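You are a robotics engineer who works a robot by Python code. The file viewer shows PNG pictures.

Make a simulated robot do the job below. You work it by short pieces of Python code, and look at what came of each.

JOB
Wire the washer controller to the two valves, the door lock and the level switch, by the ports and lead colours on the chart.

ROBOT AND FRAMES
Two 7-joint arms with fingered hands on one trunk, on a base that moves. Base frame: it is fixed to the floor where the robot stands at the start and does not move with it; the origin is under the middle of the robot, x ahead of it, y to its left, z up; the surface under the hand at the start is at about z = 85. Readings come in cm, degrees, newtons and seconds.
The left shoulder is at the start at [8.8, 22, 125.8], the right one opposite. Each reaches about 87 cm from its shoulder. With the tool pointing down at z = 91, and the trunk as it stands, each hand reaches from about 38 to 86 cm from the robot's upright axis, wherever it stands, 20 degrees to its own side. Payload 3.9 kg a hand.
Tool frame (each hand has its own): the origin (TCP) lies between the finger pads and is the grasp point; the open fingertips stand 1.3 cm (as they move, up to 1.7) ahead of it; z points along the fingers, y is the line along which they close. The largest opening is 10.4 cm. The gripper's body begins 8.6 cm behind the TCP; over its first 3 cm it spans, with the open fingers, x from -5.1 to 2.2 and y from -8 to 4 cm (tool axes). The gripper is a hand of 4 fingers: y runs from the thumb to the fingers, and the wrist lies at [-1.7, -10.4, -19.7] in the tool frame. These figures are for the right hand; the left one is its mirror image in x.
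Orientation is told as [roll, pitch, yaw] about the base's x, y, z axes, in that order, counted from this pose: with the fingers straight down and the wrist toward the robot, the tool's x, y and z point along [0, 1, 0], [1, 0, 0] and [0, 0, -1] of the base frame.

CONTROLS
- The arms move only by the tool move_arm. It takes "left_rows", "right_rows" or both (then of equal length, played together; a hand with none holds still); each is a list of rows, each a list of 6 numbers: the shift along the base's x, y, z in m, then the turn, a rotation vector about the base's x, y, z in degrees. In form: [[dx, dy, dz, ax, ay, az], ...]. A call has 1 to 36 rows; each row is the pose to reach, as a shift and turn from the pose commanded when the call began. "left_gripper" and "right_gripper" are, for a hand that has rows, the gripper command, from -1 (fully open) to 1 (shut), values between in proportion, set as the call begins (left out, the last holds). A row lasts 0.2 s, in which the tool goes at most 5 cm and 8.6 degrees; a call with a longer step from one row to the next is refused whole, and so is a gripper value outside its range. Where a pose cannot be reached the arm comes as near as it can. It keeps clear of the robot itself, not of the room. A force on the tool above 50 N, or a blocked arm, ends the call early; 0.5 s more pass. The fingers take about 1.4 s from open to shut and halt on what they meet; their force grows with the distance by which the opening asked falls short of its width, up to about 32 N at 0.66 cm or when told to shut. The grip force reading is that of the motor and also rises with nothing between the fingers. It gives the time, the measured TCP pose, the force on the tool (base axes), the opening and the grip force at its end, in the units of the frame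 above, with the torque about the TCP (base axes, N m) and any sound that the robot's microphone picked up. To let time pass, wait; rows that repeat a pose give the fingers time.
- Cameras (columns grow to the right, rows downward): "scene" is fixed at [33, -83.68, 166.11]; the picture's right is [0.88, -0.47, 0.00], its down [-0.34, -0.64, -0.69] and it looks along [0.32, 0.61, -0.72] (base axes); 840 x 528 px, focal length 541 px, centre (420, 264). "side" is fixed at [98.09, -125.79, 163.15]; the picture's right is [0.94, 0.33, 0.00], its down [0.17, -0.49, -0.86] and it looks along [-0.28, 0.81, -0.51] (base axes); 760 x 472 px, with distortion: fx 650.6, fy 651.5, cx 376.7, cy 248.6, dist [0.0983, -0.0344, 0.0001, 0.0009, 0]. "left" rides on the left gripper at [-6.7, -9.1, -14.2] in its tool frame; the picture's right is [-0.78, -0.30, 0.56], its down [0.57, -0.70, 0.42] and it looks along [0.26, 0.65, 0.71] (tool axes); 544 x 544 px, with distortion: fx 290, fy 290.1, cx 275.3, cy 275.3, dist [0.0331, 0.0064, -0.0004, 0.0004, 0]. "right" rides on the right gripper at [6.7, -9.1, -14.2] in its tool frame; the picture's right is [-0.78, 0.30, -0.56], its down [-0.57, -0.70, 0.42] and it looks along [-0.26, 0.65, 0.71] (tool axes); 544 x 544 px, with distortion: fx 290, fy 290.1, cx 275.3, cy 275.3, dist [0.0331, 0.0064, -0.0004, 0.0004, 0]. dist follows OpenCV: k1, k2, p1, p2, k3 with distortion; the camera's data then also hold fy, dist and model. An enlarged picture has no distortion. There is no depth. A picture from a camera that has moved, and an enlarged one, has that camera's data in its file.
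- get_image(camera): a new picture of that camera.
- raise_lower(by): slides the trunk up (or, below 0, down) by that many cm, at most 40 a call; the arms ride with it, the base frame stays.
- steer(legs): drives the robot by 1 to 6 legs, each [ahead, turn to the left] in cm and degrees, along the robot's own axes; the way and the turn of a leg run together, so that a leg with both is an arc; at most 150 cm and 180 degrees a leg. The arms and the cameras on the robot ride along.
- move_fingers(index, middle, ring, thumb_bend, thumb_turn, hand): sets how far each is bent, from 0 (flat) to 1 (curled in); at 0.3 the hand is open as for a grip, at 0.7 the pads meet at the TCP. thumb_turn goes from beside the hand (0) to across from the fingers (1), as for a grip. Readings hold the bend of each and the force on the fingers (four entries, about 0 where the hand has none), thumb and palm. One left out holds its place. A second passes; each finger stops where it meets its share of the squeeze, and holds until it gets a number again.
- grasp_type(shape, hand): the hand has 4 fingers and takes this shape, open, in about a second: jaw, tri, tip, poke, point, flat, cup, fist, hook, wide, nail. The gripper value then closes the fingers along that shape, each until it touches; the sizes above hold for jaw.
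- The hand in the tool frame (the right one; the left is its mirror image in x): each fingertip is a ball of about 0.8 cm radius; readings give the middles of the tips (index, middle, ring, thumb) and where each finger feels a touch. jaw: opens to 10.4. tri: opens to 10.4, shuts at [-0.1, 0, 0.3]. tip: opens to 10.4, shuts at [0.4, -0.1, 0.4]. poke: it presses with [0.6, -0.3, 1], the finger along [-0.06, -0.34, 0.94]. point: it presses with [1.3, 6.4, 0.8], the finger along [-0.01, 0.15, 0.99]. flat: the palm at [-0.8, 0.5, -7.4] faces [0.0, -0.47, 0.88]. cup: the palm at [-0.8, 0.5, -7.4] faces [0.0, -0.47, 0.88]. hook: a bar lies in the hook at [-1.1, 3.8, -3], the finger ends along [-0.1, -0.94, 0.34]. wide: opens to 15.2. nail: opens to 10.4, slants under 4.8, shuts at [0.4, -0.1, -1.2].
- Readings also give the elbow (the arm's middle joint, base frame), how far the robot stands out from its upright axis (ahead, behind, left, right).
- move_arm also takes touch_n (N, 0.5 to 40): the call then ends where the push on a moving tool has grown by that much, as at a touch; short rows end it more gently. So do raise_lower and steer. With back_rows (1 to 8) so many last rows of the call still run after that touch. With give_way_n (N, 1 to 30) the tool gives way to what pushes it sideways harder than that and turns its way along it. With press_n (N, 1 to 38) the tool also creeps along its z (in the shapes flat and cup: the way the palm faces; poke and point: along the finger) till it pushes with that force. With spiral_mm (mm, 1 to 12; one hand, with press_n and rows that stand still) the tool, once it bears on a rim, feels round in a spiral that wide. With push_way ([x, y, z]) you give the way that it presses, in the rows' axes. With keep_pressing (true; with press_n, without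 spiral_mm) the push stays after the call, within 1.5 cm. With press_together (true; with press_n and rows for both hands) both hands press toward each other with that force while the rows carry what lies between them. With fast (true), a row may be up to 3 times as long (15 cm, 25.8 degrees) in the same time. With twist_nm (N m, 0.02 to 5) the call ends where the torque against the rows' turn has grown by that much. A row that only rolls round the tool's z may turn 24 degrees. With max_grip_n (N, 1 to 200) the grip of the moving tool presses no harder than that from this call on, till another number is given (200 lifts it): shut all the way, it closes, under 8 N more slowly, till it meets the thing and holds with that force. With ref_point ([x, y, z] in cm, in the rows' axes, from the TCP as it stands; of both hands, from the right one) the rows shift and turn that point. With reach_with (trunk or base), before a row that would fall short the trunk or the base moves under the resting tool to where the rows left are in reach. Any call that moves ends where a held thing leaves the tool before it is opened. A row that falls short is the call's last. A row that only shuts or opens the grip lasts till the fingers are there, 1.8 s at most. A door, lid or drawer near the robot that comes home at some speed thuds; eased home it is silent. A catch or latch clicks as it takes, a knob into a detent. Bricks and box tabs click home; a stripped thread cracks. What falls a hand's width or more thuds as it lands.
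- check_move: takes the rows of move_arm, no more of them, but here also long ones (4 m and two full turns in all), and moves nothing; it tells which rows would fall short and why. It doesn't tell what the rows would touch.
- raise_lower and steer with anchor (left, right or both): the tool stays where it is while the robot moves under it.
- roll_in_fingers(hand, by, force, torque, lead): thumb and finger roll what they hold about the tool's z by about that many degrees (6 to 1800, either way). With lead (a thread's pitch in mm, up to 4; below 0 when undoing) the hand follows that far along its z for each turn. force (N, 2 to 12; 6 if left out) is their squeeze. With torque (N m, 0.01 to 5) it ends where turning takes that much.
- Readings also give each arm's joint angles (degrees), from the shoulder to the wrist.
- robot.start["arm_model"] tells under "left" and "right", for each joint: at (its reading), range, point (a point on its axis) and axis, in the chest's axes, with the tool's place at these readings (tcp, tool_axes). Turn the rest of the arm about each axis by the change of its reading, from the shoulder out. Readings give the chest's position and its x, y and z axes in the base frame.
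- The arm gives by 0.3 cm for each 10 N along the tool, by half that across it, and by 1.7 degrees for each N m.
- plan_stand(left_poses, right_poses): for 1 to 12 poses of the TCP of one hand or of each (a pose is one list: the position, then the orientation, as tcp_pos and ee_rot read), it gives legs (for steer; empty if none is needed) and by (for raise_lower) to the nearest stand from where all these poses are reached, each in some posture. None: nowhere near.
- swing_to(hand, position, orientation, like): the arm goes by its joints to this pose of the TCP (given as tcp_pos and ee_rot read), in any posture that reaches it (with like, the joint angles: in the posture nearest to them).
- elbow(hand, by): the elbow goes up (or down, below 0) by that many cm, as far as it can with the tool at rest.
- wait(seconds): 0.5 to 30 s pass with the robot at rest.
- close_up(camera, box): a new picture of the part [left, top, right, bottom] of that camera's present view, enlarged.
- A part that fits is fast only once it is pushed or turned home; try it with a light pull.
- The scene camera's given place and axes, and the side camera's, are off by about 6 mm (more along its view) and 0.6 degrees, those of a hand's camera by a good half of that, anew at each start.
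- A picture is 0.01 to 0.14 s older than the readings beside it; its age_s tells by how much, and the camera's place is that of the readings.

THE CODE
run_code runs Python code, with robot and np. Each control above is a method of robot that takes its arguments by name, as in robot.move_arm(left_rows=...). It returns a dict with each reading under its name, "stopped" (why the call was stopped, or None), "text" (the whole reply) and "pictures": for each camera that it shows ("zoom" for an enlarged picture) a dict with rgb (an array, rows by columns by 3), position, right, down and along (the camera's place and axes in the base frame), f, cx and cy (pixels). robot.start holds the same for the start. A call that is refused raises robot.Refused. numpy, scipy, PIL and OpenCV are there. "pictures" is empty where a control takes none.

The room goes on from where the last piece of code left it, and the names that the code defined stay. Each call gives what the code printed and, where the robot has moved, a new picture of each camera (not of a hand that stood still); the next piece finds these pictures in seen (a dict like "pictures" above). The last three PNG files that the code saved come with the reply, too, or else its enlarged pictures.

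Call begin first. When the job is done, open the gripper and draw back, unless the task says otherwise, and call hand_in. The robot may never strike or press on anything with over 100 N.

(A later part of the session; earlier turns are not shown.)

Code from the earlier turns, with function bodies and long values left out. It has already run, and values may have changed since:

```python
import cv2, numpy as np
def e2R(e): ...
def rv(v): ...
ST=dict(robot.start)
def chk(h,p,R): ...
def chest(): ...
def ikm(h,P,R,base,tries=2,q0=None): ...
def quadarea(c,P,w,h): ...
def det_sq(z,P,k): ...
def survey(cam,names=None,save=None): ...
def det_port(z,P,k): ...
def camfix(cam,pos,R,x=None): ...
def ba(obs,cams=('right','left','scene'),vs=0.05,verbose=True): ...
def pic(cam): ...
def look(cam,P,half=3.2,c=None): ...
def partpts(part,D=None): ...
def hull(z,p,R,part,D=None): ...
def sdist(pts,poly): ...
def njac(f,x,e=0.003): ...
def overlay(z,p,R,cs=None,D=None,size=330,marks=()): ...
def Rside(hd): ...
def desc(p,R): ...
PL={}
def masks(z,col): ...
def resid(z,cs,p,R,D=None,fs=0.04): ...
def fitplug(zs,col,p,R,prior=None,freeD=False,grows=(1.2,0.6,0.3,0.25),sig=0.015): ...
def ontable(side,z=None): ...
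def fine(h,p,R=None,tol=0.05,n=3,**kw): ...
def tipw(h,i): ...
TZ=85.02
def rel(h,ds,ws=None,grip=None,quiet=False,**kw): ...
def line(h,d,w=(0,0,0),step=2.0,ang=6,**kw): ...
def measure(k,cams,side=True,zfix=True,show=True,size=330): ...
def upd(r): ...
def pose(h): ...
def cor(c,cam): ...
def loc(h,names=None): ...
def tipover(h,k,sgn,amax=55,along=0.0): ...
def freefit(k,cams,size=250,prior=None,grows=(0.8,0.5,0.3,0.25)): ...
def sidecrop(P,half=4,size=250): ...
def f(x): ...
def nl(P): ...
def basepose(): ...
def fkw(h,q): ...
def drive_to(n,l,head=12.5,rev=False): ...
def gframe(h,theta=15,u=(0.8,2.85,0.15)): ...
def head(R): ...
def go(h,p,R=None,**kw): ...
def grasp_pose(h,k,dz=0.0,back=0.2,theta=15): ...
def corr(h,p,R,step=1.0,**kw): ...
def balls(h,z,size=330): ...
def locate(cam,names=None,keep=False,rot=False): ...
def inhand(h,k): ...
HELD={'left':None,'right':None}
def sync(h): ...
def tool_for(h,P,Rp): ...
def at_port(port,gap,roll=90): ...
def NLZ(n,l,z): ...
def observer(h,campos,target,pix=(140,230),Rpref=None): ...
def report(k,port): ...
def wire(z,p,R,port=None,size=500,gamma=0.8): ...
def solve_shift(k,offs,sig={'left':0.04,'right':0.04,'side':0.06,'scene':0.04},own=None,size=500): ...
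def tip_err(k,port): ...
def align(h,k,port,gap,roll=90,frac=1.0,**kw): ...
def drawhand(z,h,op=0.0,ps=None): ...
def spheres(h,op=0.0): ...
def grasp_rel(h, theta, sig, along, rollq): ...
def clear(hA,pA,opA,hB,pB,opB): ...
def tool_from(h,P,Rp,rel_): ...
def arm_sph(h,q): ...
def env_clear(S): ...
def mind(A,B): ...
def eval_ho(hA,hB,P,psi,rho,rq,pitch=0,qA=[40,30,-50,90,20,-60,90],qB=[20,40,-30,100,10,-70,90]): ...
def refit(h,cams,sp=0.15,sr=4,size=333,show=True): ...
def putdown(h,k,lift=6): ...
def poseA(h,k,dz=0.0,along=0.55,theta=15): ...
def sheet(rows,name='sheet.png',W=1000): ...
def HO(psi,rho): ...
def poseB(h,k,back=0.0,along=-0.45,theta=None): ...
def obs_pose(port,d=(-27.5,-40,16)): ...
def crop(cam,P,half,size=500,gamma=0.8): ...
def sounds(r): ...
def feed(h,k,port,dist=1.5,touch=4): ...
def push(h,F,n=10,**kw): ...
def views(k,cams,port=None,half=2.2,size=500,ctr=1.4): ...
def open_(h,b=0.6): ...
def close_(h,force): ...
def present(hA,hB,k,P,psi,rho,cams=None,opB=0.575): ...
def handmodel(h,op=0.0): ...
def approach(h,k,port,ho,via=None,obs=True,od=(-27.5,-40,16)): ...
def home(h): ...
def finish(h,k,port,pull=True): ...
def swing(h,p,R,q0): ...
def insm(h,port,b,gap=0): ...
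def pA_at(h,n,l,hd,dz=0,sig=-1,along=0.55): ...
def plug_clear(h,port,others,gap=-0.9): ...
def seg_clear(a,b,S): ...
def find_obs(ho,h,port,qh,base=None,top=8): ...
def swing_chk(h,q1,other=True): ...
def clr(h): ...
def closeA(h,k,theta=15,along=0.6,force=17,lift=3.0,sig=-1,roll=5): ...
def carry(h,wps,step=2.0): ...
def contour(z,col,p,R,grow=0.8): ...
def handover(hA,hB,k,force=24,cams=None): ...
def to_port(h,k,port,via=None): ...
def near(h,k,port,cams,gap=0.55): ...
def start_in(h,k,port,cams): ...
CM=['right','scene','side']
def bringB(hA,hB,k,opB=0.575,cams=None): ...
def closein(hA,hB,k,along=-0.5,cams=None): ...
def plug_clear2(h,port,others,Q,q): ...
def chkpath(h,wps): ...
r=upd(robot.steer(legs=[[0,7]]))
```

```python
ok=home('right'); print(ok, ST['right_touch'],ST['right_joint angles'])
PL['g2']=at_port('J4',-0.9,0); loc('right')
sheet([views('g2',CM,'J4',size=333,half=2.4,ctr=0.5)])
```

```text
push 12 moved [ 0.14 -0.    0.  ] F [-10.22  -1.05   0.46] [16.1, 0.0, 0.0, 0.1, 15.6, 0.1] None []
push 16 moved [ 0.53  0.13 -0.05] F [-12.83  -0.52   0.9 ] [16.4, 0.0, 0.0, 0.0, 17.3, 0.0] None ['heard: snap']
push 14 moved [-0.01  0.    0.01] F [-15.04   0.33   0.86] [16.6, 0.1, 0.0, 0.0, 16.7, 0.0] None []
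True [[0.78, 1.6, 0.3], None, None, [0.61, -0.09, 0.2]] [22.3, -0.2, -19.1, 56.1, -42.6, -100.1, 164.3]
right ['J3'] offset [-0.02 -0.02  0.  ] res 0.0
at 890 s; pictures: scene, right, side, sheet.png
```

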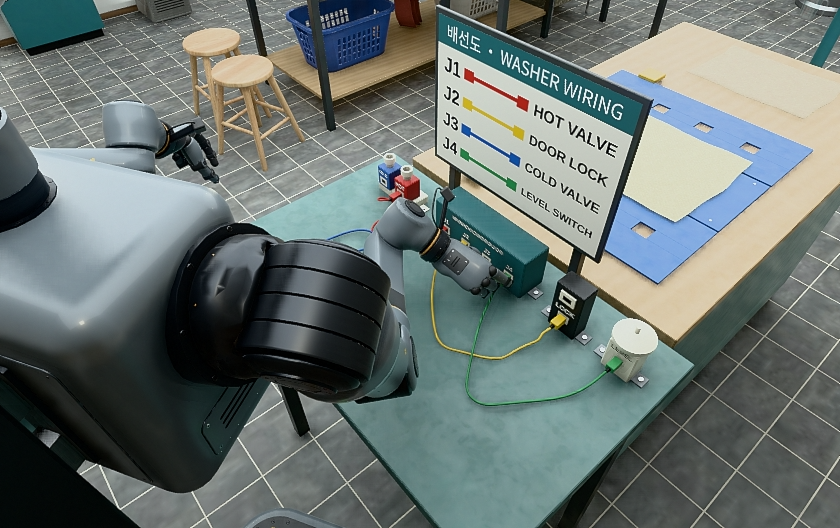

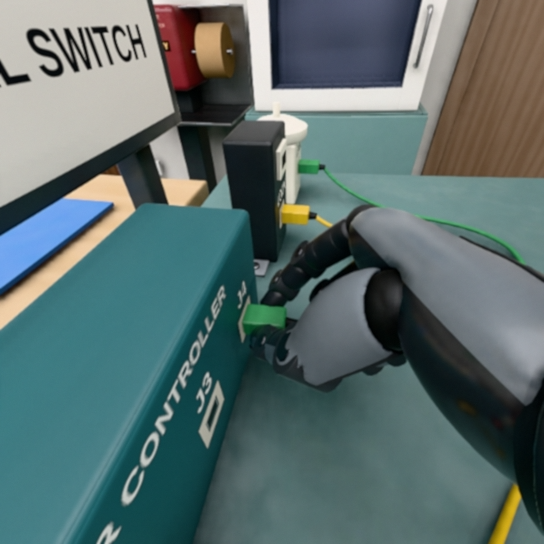

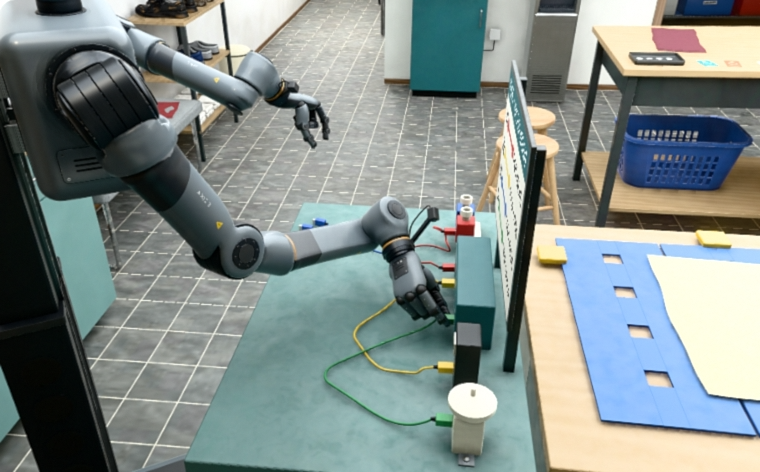

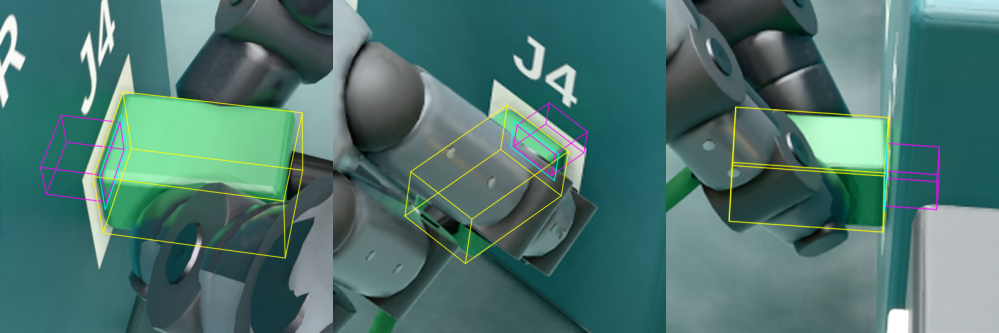

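```python
finish('right','g2','J4'); loc('right')
T=views('g2',CM,'J4',size=333,half=2.6,ctr=0.5); sheet([T])
p,R=NLZ(62,-52,108),e2R([12,-8,-5]); t=chk('right',p,R); print(t[:t.find('\n')][:200])
line('right',NLZ(-3,0,6),step=2,touch_n=5)
go('right',p,R,step=3); clr('right')
b=basepose()
for dh in(0,-10,-20,-31):
    bb=b.copy(); bb[2]+=dh; m,q=insm('left','COLD',bb,-0.9); m2,q2=insm('left','J3',bb,-0.9); print(dh,round(m),q.round(0),round(m2),q2.round(0))
m,q=ikm('left',*poseA('left','b1'),b,q0=ST['left_joint angles']); print(round(m),q.round(0))
for t,hd in zip(np.linspace(0,1,8),np.linspace(175.5,-34.5,8)):
    m,q=ikm('left',*pA_at('left',38.5+t*12,-5,hd,3),b,q0=q); print(round(hd),round(m),q.round(0),env_clear(np.vstack(arm_sph('left',q))).round(0))
for hd in(0,-15,-30):
    m,q=ikm('right',*pA_at('right',50,-5,hd),b,q0=[40,30,-50,90,20,-60,90]); print('right',hd,round(m),q.round(0))
for (n,l) in((44,-8),(50,-12)):
    for psi in(-30,-45):
        print(n,l,end=' '); eval_ho('right','left',NLZ(n,l,96),psi,-45,90,qA=[30,10,-60,70,-60,-60,130])
```

```text
pull moved [-0.13 -0.11 -0.19] F [ 3.74  0.71 -0.1 ] []
F [-2.7   1.21 -0.5 ] []
3.69 None []
right t 895.8 pos [ 76.47 -29.21  91.26] rot [ 39.5  -4.9 -84.1] F [0.4 1.1 0.4] open 3.73 grip 0.1 stop None
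[]
right t 899.4 pos [ 72.47 -29.94  96.17] rot [ 39.5  -4.9 -84.1] F [ 0.5  0.9 -0.2] open 3.73 grip 0.1 stop None
[]
right ['J3'] offset [-0.13  0.01 -0.06] res 0.0
every row is in reach
right t 902.5 pos [ 69.68 -30.69 102.01] rot [ 39.5  -4.9 -84.1] F [-0.4  0.5 -0.3] open 3.73 grip 0.0 stop None
right t 905.1 pos [ 71.9  -37.39 108.  ] rot [11.6 -7.7 -4.8] F [ 0.5 -0.1  0.5] open 3.73 grip 0.0 stop None
   q [-7.5, 23.2, -12.7, 135.4, -15.5, -93.6, 66.4]
   env [16.3 14.7 37.3 12.7 17.4 12.7] arm 32.6
0 14 [ 59.   2. -93.  24.  17. -47. 158.] -4 [  64.  -23. -109.   32.   30.  -71.  172.]
-10 30 [ 37.  10. -40.  44. -24. -55. 142.] 0 [  61.  -23. -108.   20.   32.  -72.  172.]
-20 36 [ 24.  13. -20.  57. -34. -56. 133.] 10 [ 41. -11. -57.  37. -22. -82. 162.]
-31 41 [ 12.  19. -10.  69. -33. -59. 131.] 17 [ 27.  -4. -38.  53. -38. -85. 155.]
38 [  7.  47. -54. 106. -12. -68. 116.]
176 34 [ -1.  38. -41. 110. -14. -70. 102.] [ 3. 35. 32. 51. 60. 40.]
146 35 [  3.  51. -42. 109.   4. -45.  79.] [ 3. 36. 28. 55. 63. 39.]
116 41 [ 20.  62. -54. 103.  43. -26.  40.] [ 3. 33. 25. 58. 67. 36.]
86 55 [ 44.  60. -68.  86. 109. -33. -31.] [ 3. 30. 22. 55. 65. 33.]
56 47 [ 50.  41. -58.  57. 114. -67. -66.] [ 3. 27. 18. 53. 63. 29.]
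26 -2 [ 61.  17. -42.  21.  91. -92. -97.] [ 4. 24. 17. 51. 61. 27.]
-4 -5 [  65.   12.  -55.   21.   91.  -99. -116.] [ 5. 23. 16. 48. 57. 26.]
-34 -6 [  69.    7.  -72.   21.   91. -103. -138.] [ 5. 22. 15. 46. 56. 20.]
right 0 27 [ 64.   4. -83.  41.  94. -24.  -4.]
right -15 32 [ 56.   9. -82.  53.  45. -24.  48.]
right -30 33 [ 54.  10. -84.  57.  21. -31.  82.]
44 -8 psi -30 rho -45 rq 90 m 42 42 [ 29.  19. -72.  76. -76. -40. 129.] [ 18.  45. -27. 100.  66. -73.  72.] env 8.9 8.4 arm 14.5
44 -8 psi -45 rho -45 rq 90 m 34 40 [ 27.  11. -74.  72. -68. -58. 121.] [ 28.  47. -33.  92.  77. -75.  56.] env 8.9 8.4 arm 14.5
50 -12 psi -30 rho -45 rq 90 m 36 45 [ 23.  25. -60.  78. -86. -29. 136.] [ 28.  40. -35.  95.  64. -70.  78.] env 8.9 8.4 arm 14.5
50 -12 psi -45 rho -45 rq 90 m 43 43 [ 26.  20. -70.  78. -68. -52. 124.] [ 37.  40. -41.  85.  75. -72.  61.] env 8.9 8.4 arm 14.5
at 905 s; pictures: scene, right, side, sheet.png
```

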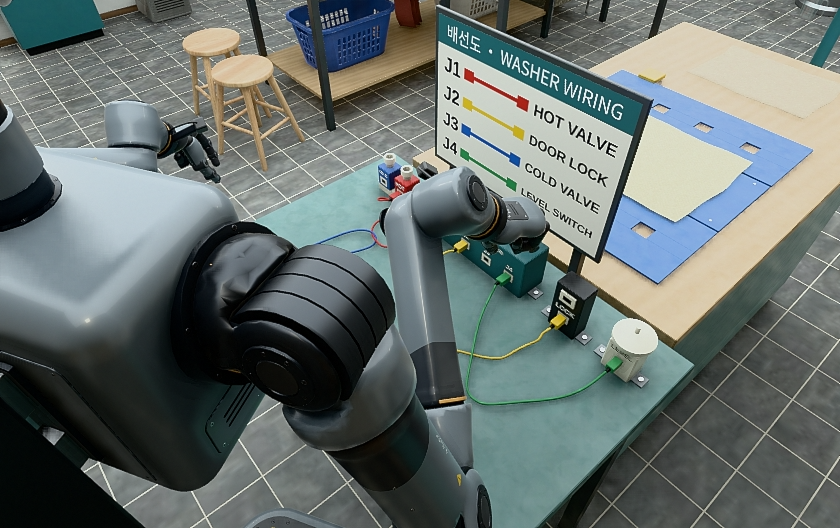

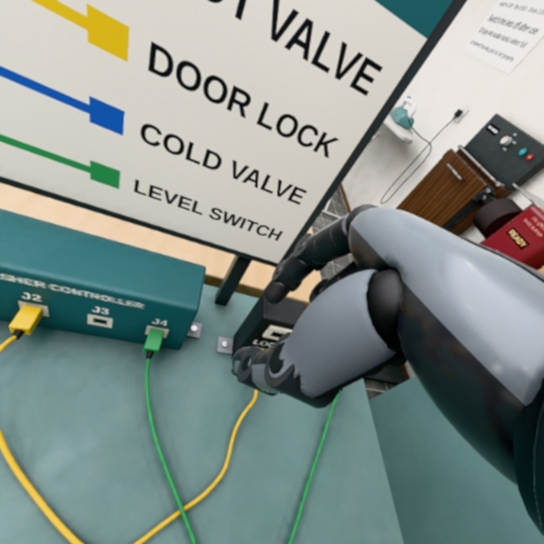

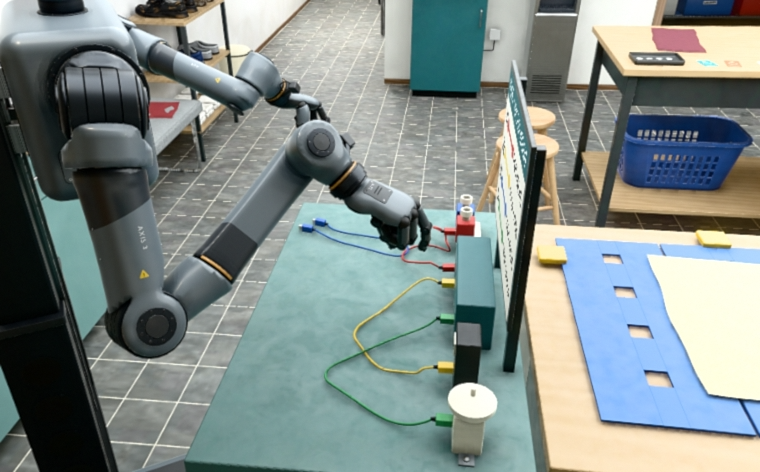

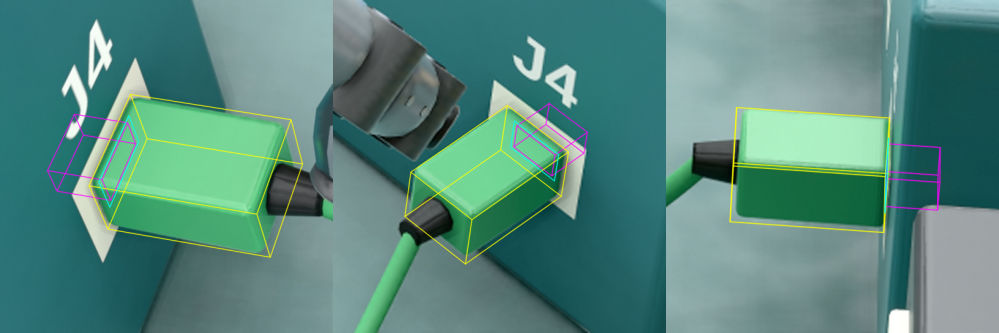

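```python
b=basepose()
for dh in(-6,-10,-14):
    bb=b.copy(); bb[2]+=dh
    for (n,l) in((46,-4),(50,-5),(47,-7)):
        out=[]
        for hd in(-10,-25,-40):
            m,q=ikm('left',*pA_at('left',n,l,hd,0),bb,q0=[50,45,-70,55,120,-90,-120]); m2,q2=ikm('right',*pA_at('right',n,l,hd),bb,q0=[56,9,-82,53,45,-24,60])
            out.append((hd,round(m),int(q[3]),round(m2),int(q2[3]),int(q2[5])))
        print(dh,n,l,out)
```

```text
-6 46 -4 [(-10, -3, 20, 19, 43, -17), (-25, -3, 20, 22, 49, -24), (-40, -2, 21, 21, 51, -36)]
-6 50 -5 [(-10, -5, 20, 17, 34, -19), (-25, -5, 20, 23, 45, -20), (-40, -5, 20, 23, 48, -32)]
-6 47 -7 [(-10, -3, 20, 28, 54, -18), (-25, -3, 20, 30, 58, -26), (-40, -2, 21, 28, 60, -39)]
-10 46 -4 [(-10, -2, 20, 7, 27, -19), (-25, -2, 20, 14, 41, -20), (-40, -1, 21, 13, 44, -32)]
-10 50 -5 [(-10, -4, 20, -1, 21, -22), (-25, -4, 20, 14, 35, -17), (-40, -4, 20, 15, 40, -28)]
-10 47 -7 [(-10, -2, 20, 20, 47, -18), (-25, -2, 21, 23, 52, -24), (-40, -1, 21, 22, 55, -36)]
-14 46 -4 [(-10, -1, 21, -1, 21, -20), (-25, -1, 21, 4, 29, -16), (-40, 0, 21, 5, 34, -28)]
-14 50 -5 [(-10, -3, 20, -2, 21, -22), (-25, -3, 20, 0, 22, -13), (-40, -3, 20, 4, 28, -22)]
-14 47 -7 [(-10, -1, 21, 10, 35, -19), (-25, -1, 21, 16, 45, -21), (-40, 12, 22, 15, 48, -33)]
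at 905 s; pictures: none, as the robot has not moved
```

```python
for dh,dz in((0,0),(-5,0),(0,-4)):
    bb=b.copy(); bb[2]+=dh; bb[3]+=dz
    for (n,l) in((42,-4),(44,-6),(46,-4)):
        out=[]
        for hd in(60,45,30,15,0):
            m,q=ikm('left',*pA_at('left',n,l,hd,0),bb,q0=[50,45,-60,55,115,-75,-80]); m2,q2=ikm('right',*pA_at('right',n,l,hd),bb,q0=[64,4,-83,41,94,-30,-20])
            out.append((hd,round(m),int(q[3]),round(m2),int(q2[3])))
        print(dh,dz,n,l,out)
```

```text
0 0 42 -4 [(60, 51, 61, -7, 20), (45, 37, 46, -4, 20), (30, 12, 22, -2, 21), (15, -1, 20, 22, 40), (0, -2, 20, 30, 57)]
0 0 44 -6 [(60, 51, 61, -6, 20), (45, 35, 45, -4, 20), (30, 0, 21, -1, 21), (15, -2, 20, 28, 46), (0, -3, 20, 35, 61)]
0 0 46 -4 [(60, 36, 46, -8, 20), (45, -1, 21, -6, 20), (30, -2, 20, -3, 20), (15, -4, 20, -1, 21), (0, -4, 20, 28, 49)]
-5 0 42 -4 [(60, 53, 68, -8, 20), (45, 43, 56, -6, 20), (30, 32, 42, -3, 20), (15, 13, 22, -1, 21), (0, -1, 21, 20, 48)]
-5 0 44 -6 [(60, 54, 68, -8, 20), (45, 44, 55, -5, 20), (30, 30, 39, -3, 20), (15, 0, 21, 11, 24), (0, -1, 21, 26, 53)]
-5 0 46 -4 [(60, 46, 56, -10, 20), (45, 26, 36, -7, 20), (30, -1, 20, -5, 20), (15, -2, 20, -2, 21), (0, -3, 20, 14, 31)]
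0 -4 42 -4 [(60, 51, 70, -5, 20), (45, 41, 58, -3, 20), (30, 32, 44, 0, 22), (15, 16, 26, 30, 55), (0, -1, 21, 35, 66)]
0 -4 44 -6 [(60, 53, 70, -5, 20), (45, 42, 57, -2, 20), (30, 31, 41, 21, 33), (15, 0, 21, 35, 59), (0, -1, 21, 40, 70)]
0 -4 46 -4 [(60, 48, 58, -7, 20), (45, 29, 39, -4, 20), (30, -1, 20, -2, 20), (15, -2, 20, 26, 41), (0, -3, 20, 35, 60)]
at 905 s; pictures: none, as the robot has not moved
```

```python
for dh in(0,7,14):
    bb=b.copy(); bb[2]+=dh; m,q=insm('right','J3',bb,-0.9); print('J3 right',dh,round(m),q.round(0))
for k in('b1','b2'): measure(k,['side'],show=False)
n0,l0=nl(PL['b2'][0])[:2]; h0=head(PL['b2'][1])%360
m,q=ikm('left',*pA_at('left',n0,l0,h0,0,1,0),b,q0=[30,60,-50,70,116,-83,-106]); print(round(m),q.round(0))
for t in np.linspace(0,1,7):
    m,q=ikm('left',*pA_at('left',n0+t*(46-n0),l0+t*(-23-l0),h0+t*190,3,1,0),b,q0=q); print(round(h0+t*190),round(m),q.round(0),env_clear(np.vstack(arm_sph('left',q))).round(0))
for hd in(0,10,25):
    m,q=ikm('left',*pA_at('left',46,-23,hd),b,q0=[50,45,-70,60,120,-80,-90]); print('rev',hd,round(m),q.round(0))
```

```text
J3 right 0 11 [ 25.  -9. -11.  51. -52. -94. 161.]
J3 right 7 14 [ 19.  -7.  -4.  60. -55. -95. 158.]
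J3 right 14 16 [ 13.  -6.   2.  68. -57. -94. 156.]
b1 ['side'] pos [38.66  2.48 85.82] head 162.5 pitch 0.0 roll 90.0 n,l 38.28 -5.94 [ 0. -0. -0.]
b2 ['side'] pos [36.88 -0.93 85.82] head 178.2 pitch 0.1 roll 90.0 n,l 35.81 -8.89 [ 0. -0. -0.]
33 [  63.   38.  -89.   62.  123.  -82. -105.]
178 33 [  65.   42.  -89.   69.  125.  -82. -102.] [ 3. 30. 23. 51. 60. 33.]
210 46 [ 51.  50. -70.  80. 118. -69. -75.] [ 3. 29. 25. 50. 59. 34.]
241 47 [ 36.  57. -59.  97. 102. -48. -42.] [ 3. 28. 25. 49. 57. 33.]
273 33 [ 33.  63. -72. 111.  50. -22.  28.] [ 3. 27. 26. 47. 56. 33.]
305 31 [ 18.  53. -64. 113.   2. -43.  81.] [ 3. 26. 25. 46. 54. 32.]
336 37 [  5.  26. -54. 107. -21. -70.  93.] [ 3. 25. 24. 39. 46. 32.]
368 24 [  5.   3. -52.  91. -37. -91. 112.] [ 3. 24. 25. 31. 39. 30.]
rev 0 25 [ 63.   8. -75.  35. 112. -86. -97.]
rev 10 36 [ 62.  16. -76.  46. 116. -78. -87.]
rev 25 46 [ 56.  25. -72.  60. 112. -69. -73.]
at 905 s; pictures: 2745_zoom.png, 2747_zoom.png
```

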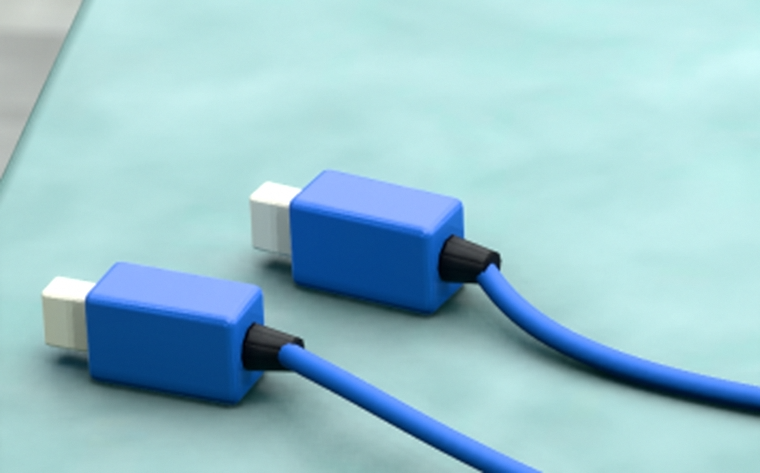

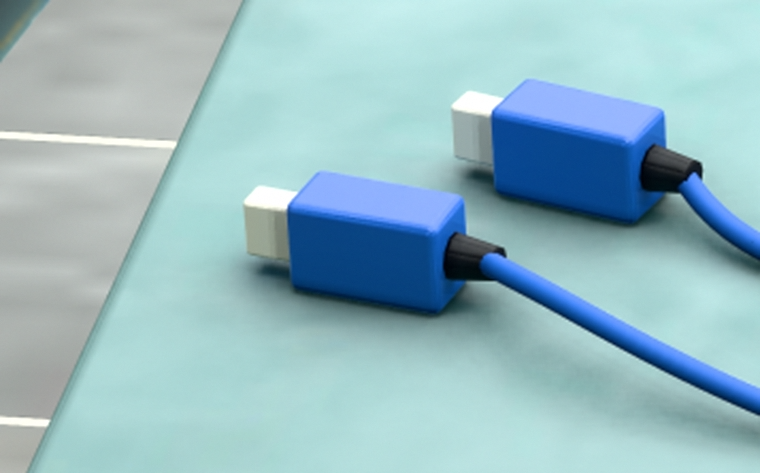

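```python
PL['b1']=(NLZ(38.56,-5.58,85.82),Rside(175.2)); PL['b2']=(NLZ(35.94,-8.9,85.82),Rside(179.6))
open_('left',0.615)
wp=[pA_at('left',40,-4,120,15),pA_at('left',38,-7,60,13),pA_at('left',35.9,-8.9,179.6,8,1,0.3)]
t=chkpath('left',wp); print(t)
if t.startswith('every'):
    for w in wp: go('left',*w,step=2.5); clr('left')
    loc('left'); measure('b2',['left'],show=False); T=measure.tiles; measure('b1',['left'],show=False); sheet([T+measure.tiles])
```

```text
every row is in reach
left t 908.0 pos [ 39.44   5.85 101.18] rot [-15.2  -3.5  30.8] F [-0.4  0.5 -0.2] open 2.65 grip 0.1 stop None
   q [26.0, 82.5, -54.2, 121.9, 44.6, -29.2, 56.9]
   env [15.1 36.1 28.3 59.7 69.  37.9] arm 32.6
left t 910.2 pos [39.48  2.68 99.23] rot [-15.1  -3.1 -29. ] F [ 0.8  0.7 -0.8] open 2.65 grip 0.1 stop None
   q [45.5, 69.4, -57.8, 97.8, 118.3, -56.9, -47.8]
   env [13.1 33.5 27.  55.  64.1 35.7] arm 32.5
left t 912.3 pos [37.41 -1.1  93.85] rot [-15.   -3.  -90.1] F [-0.6 -0.6 -0.3] open 2.65 grip 0.0 stop None
   q [53.9, 47.3, -65.6, 79.5, 111.3, -93.0, -91.2]
   env [ 8.  31.3 26.1 51.3 60.2 33.5] arm 32.4
left no landmarks
b2 ['left'] pos [36.94 -0.98 85.82] head -179.8 pitch 0.0 roll 89.9 n,l 35.85 -8.95 [-0.  0. -0.]
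b1 ['left'] pos [38.8   2.81 85.82] head 174.5 pitch 0.0 roll 89.6 n,l 38.49 -5.66 [-0. -0.  0.]
at 912 s; pictures: scene, left, side, sheet.png
```

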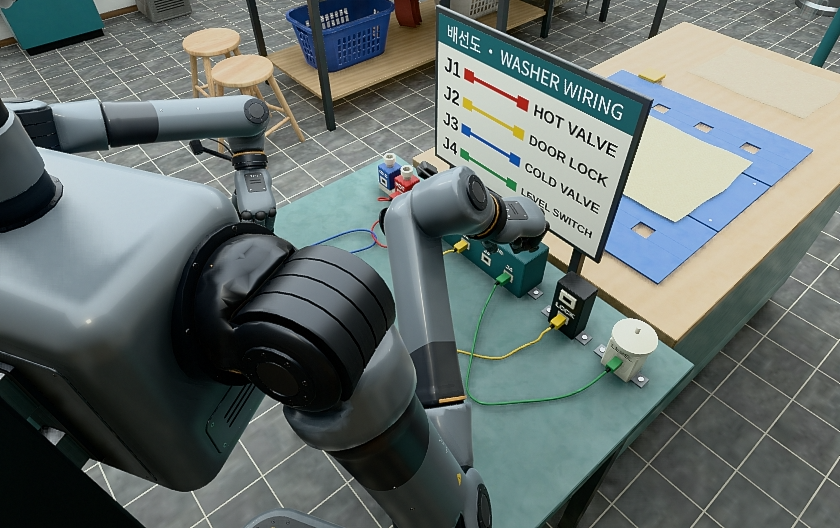

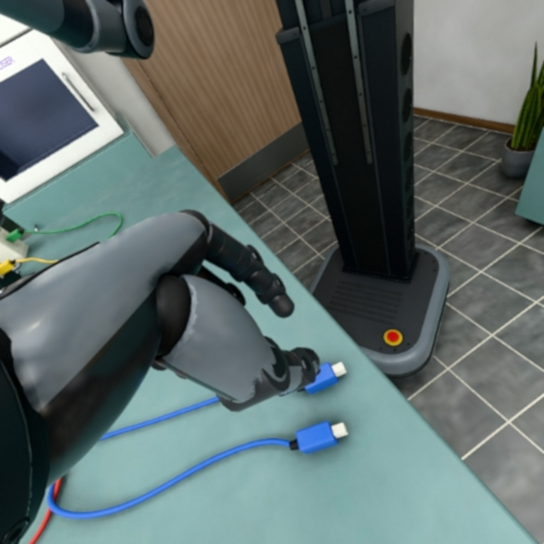

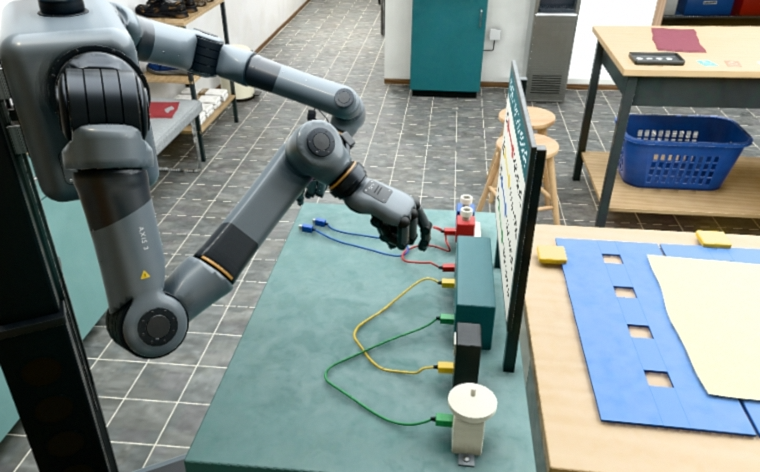

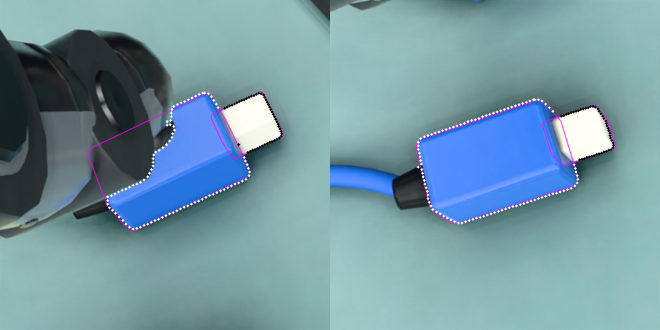

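```python
n0,l0=nl(PL['b2'][0])[:2]
go('left',*pA_at('left',n0,l0,head(PL['b2'][1]),3,1,0.1),step=1.5,touch_n=4); clr('left')
ok=closeA('left','b2',along=0.1,sig=1,force=15); print(ok)
if ok:
    k_,q_,Q_=HELD['left']; HELD['left']=(k_,q_,Q_@rv([-18,0,0]))
    refit('left',['left','side'],sp=0.3,sr=8)
    print('tips in plug frame',[PL['b2'][1].T@(tipw('left',i)-PL['b2'][0]) for i in(0,3)])
```

```text
left t 914.5 pos [37.7  -1.15 89.21] rot [-14.9  -2.6 -88.9] F [ 0.6  0.5 -0.2] open 2.65 grip 0.0 stop None
   q [51.7, 41.9, -66.8, 71.7, 107.8, -90.5, -94.9]
   env [ 3.3 30.5 23.9 51.  59.9 33.5] arm 32.4
left t 916.0 pos [37.62 -1.11 86.63] rot [-14.9   1.3 -88.9] F [ 0.2 -0.8  0.4] open 2.65 grip 0.2 stop None
touch stopped in row 8  None z -0.3420368054724605
pre [-0.85, 1.57, 0.46] [-0.86, -1.97, 0.29] 2.03 [0.0, 0.0, 0.0, 0.1, 0.0, 0.1]
left closed [9.8, 0.1, 0.0, 0.1, 9.7, 0.0] [-0.85, 1.57, 0.46] [-0.84, -0.74, -0.01] [0.64, 1.0, 1.0, 0.66, 0.97] 0.94
left t 922.9 pos [37.76 -1.33 89.32] rot [-14.9   1.3 -88.9] F [ 1.1  0.3 -0.4] open 0.94 grip 9.3 stop None
[9.8, 0.0, 0.1, 0.0, 9.7, 0.0]
True
b2 pos [37.05 -1.66 89.12] head 176.6 pitch -2.2 roll 78.8 [ 0.06  0.03 -0.02 -0.06 -0.02  0.  ]
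in hand [-0.58  0.3   0.37]
tips in plug frame [array([ 0.12,  0.18, -1.25]), array([0.19, 0.22, 1.11])]
at 923 s; pictures: scene, left, side, sheet.png
```

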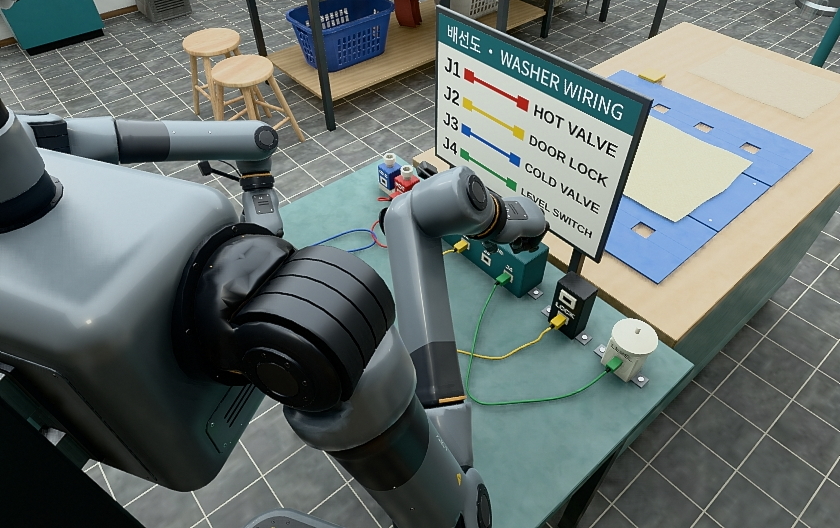

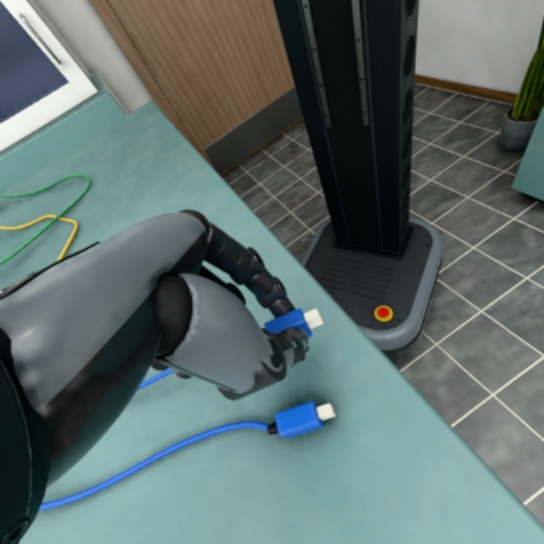

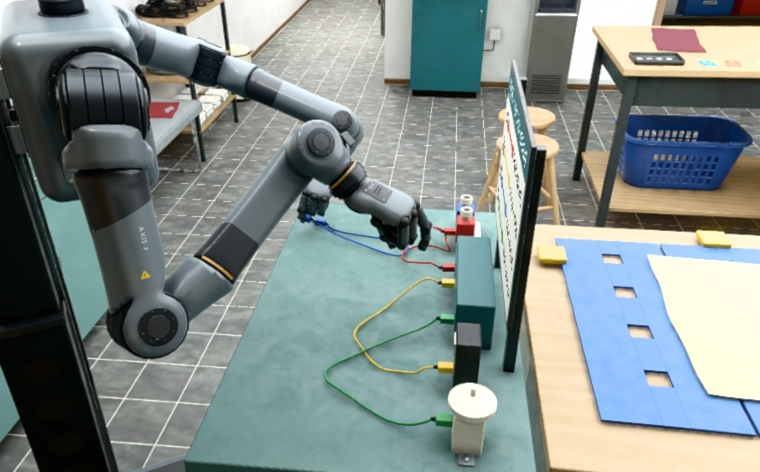

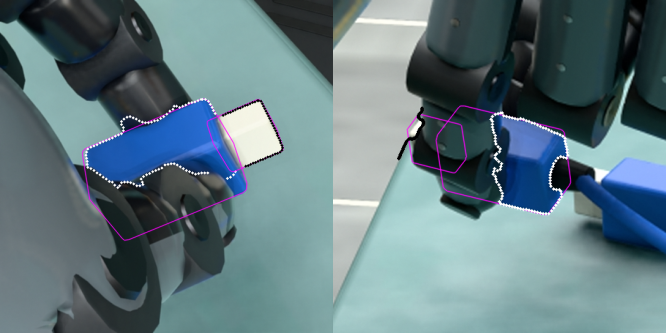

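```python
p,R=NLZ(66,-66,110),e2R([12,-4,-10]); t=chk('right',p,R); print(t[:t.find('\n')][:200])
if t.startswith('every'): go('right',p,R,step=3); clr('right')
W=[(38,-16,90.5,240,80),(44,-23,90.5,310,82),(49,-25,89.5,375,84)]
print(chkpath('left',[tool_for('left',NLZ(n,l,z),HO(psi,rho)) for n,l,z,psi,rho in W[:2]]))
print(carry('left',W)); print(ST['left_finger forces'])
```

```text
every row is in reach
right t 924.5 pos [ 78.88 -50.08 109.92] rot [12.2 -4.2 -9.9] F [ 0.1  0.4 -0.7] open 3.73 grip 0.0 stop None
   q [-13.0, 25.4, 15.0, 135.9, 5.3, -91.3, 54.3]
   env [17.9 21.6 50.1 12.6 12.4  8.8] arm 32.4
every row is in reach
left t 927.8 pos [40.43 -6.57 90.72] rot [-12.9   0.1 -25.2] F [-0.1  0.4  0.2] open 0.94 grip 10.0 stop None
   q [38.9, 63.8, -66.4, 109.2, 92.8, -40.7, -27.1]
   env [ 4.8 29.1 26.7 47.8 56.2 34.6] arm 32.5
left t 932.1 pos [ 47.08 -12.81  90.62] rot [-12.9  -1.7  44.6] F [-0.3  0.  -0.3] open 0.94 grip 9.8 stop None
   q [6.5, 32.6, -54.6, 114.1, -7.6, -62.5, 72.7]
   env [ 4.7 24.3 24.4 41.4 48.  31.6] arm 32.6
left t 935.5 pos [ 52.91 -14.36  89.83] rot [-13.1  -4.7 109.6] F [ 0.5 -0.3  0. ] open 0.93 grip 10.1 stop None
   q [19.6, -2.6, -57.8, 77.1, -26.1, -104.5, 127.1]
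   env [ 3.8 18.8 22.4 25.8 33.9 23.9] arm 23.7
True
[9.8, 0.1, 0.0, 0.0, 9.9, 0.0]
at 936 s; pictures: scene, right, left, side
```

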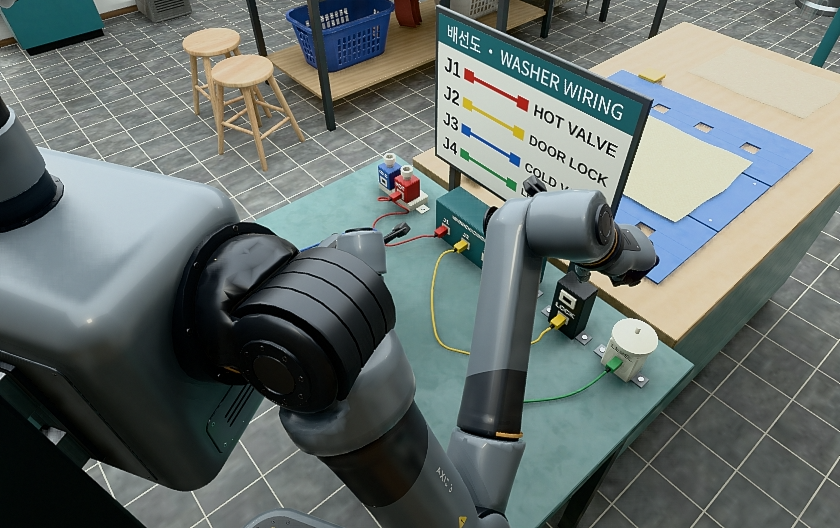

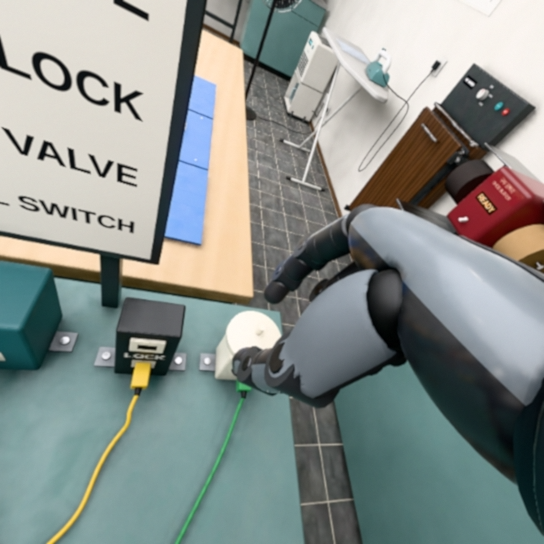

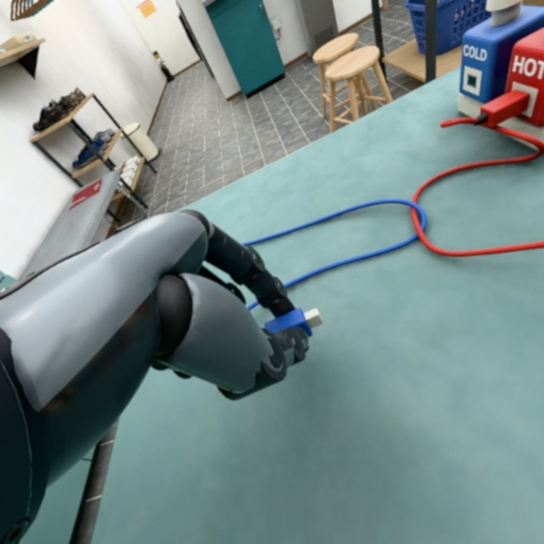

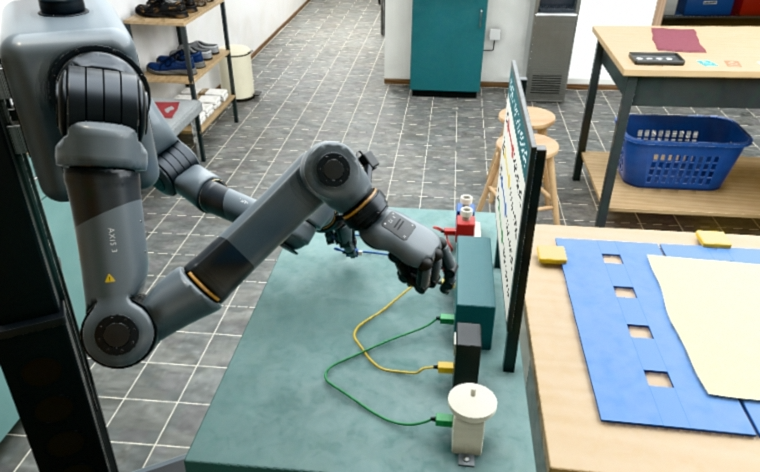

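```python
def putdown(h,k,lift=6):
    p,R=sync(h); line(h,[0,0,TZ+0.8+0.6-p[2]],step=0.7,touch_n=4)
    r=line(h,[0,0,-1.2],step=0.08,touch_n=2.0); p,R=sync(h); print(ST[h+'_touch'],p[2])
    b=ST[h+'_bend']; r=upd(robot.move_fingers(index=min(b[0]-0.03,0.61),thumb_bend=min(b[3]-0.05,0.61),hand=h)); print(ST[h+'_opening'],ST[h+'_touch'],sounds(r)); HELD[h]=None
    line(h,[0,0,lift],step=0.8)
    PL[k]=(np.r_[p[:2],TZ+0.8],Rside(head(R)))
print(carry('left',[(46,-25,88.5,22,86)]))
putdown('left','b2',lift=7); loc('left'); measure('b2',['left'])
```

```text
left t 937.6 pos [ 49.82 -14.86  88.6 ] rot [-13.5  -5.6 116.5] F [ 0.6  1.1 -0.1] open 0.93 grip 9.7 stop None
   q [17.6, -1.2, -60.1, 78.5, -25.1, -109.3, 134.4]
   env [ 2.5 19.9 25.4 27.  34.9 25.6] arm 24.8
True
left t 938.8 pos [ 49.88 -14.86  86.5 ] rot [-13.5  -5.6 116.5] F [0.6 0.9 0.7] open 0.93 grip 10.0 stop None
left t 940.9 pos [ 49.95 -14.87  86.19] rot [-13.5  -5.6 116.5] F [-1.2  0.4  1.1] open 0.93 grip 10.4 stop stopped in row 8 (left hand): the force on the tool changed by as much as was asked; the commanded pose now lies on the row's line, as far along as the tool got
[[-0.76, 1.18, 0.33], None, None, [-0.75, -0.11, 0.14]] 85.99616798896949
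2.46 [None, None, None, [-0.02, -1.99, 1.26]] []
left t 944.5 pos [ 49.93 -14.84  93.12] rot [-13.3  -5.5 116.5] F [ 0.7 -0.2  0. ] open 2.79 grip 0.1 stop None
left no landmarks
b2 ['left'] pos [ 50.49 -14.15  85.82] head 11.9 pitch -0.0 roll 90.1 n,l 46.23 -24.74 [-0. -0. -0.]
at 944 s; pictures: scene, left, side, sheet.png
```

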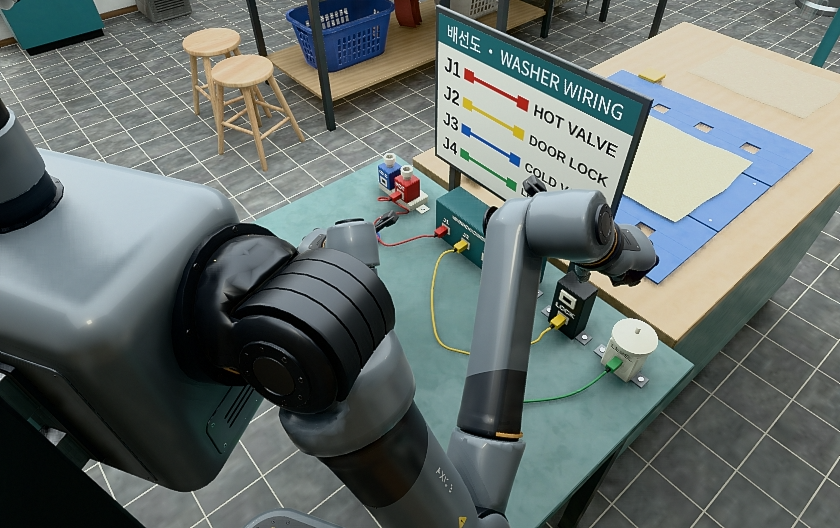

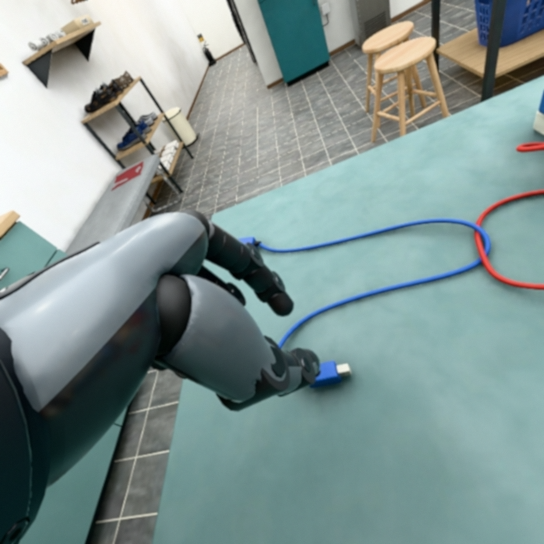

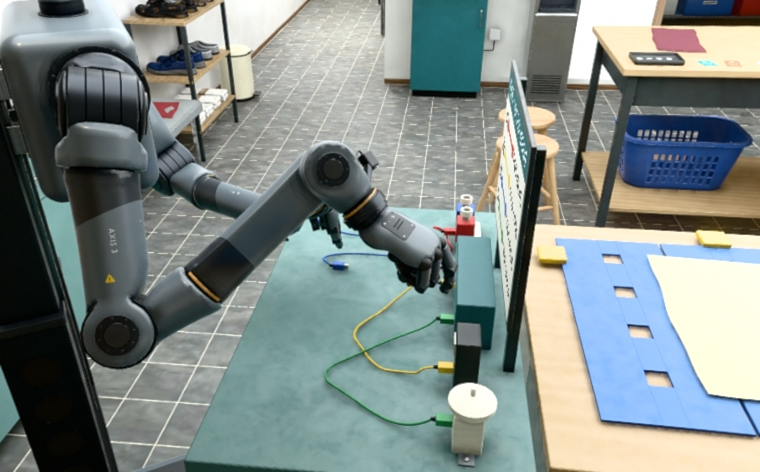

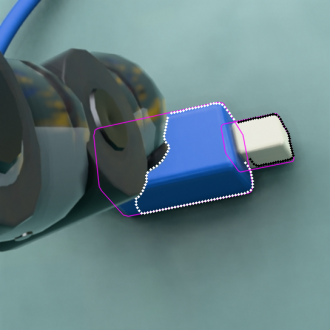

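```python
open_('left',0.61)
wp=[pA_at('left',46,-23,140,11),pA_at('left',45,-23,75,11),poseA('left','b2',9)]
t=chkpath('left',wp+[poseA('left','b2',0)]); print(t)
if t.startswith('every'):
    for w in wp: go('left',*w,step=2.5); clr('left')
    loc('left'); measure('b2',['left','side'])
```

```text
left hand would fall short: row 3, 4 (row 3: the arm would meet the robot's body; short by 2.3 cm and 164.0 degrees; another posture of the arm reaches the last pose; with reach_with the robot looks for a place from which the rows are in reach)
at 945 s; pictures: scene, side
```

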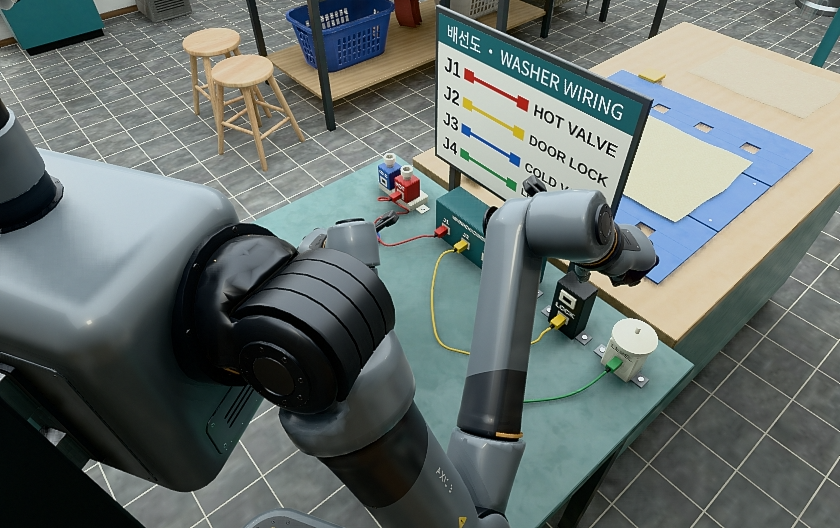

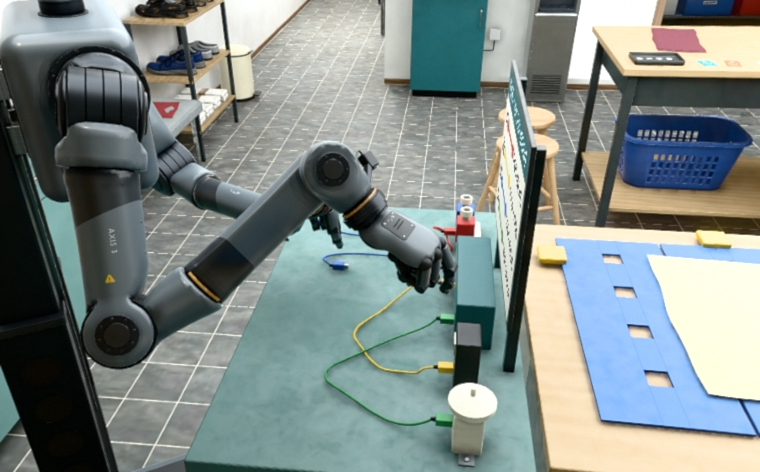

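```python
for w in wp:
    t=chk('left',*w)
    if not t.startswith('every'): print(t[:300]); break
    go('left',*w,step=2.5); clr('left')
else:
    print(chk('left',*poseA('left','b2',0))[:100])
    loc('left'); measure('b2',['left','side'])
```

```text
left t 947.6 pos [ 48.93 -11.32  97.28] rot [-15.2  -3.3  50.8] F [ 0.  -1.3  0.3] open 2.63 grip 0.2 stop None
   q [17.0, 38.3, -57.8, 121.2, -3.0, -72.0, 84.6]
   env [11.3 23.3 22.7 41.1 48.4 29.8] arm 31.7
left t 949.8 pos [ 49.56 -11.47  97.04] rot [-14.8  -3.3 -14.2] F [-0.2  1.2  0.5] open 2.63 grip 0.0 stop None
   q [46.6, 57.4, -69.2, 113.6, 74.9, -36.5, 6.3]
   env [11.  21.6 20.8 38.1 47.1 27.4] arm 32.5
left t 952.2 pos [ 51.64 -14.15  95.18] rot [-15.3  -3.1 -77.1] F [-0.3 -0.1  0.5] open 2.63 grip 0.0 stop None
   q [61.6, 27.5, -67.7, 71.5, 111.3, -80.3, -69.2]
   env [ 9.1 18.3 17.9 32.8 42.  20.7] arm 32.4
every row is in reach
left fingertips at the last pose, as now bent (base frame): [[51.5, -16.2, 86.
left no landmarks
b2 ['left', 'side'] pos [ 50.42 -14.27  85.83] head 11.9 pitch -0.1 roll 90.3 n,l 46.14 -24.84 [ 0.03 -0.03  0.04 -0.04  0.03  0.07]
at 952 s; pictures: scene, left, side, sheet.png
```

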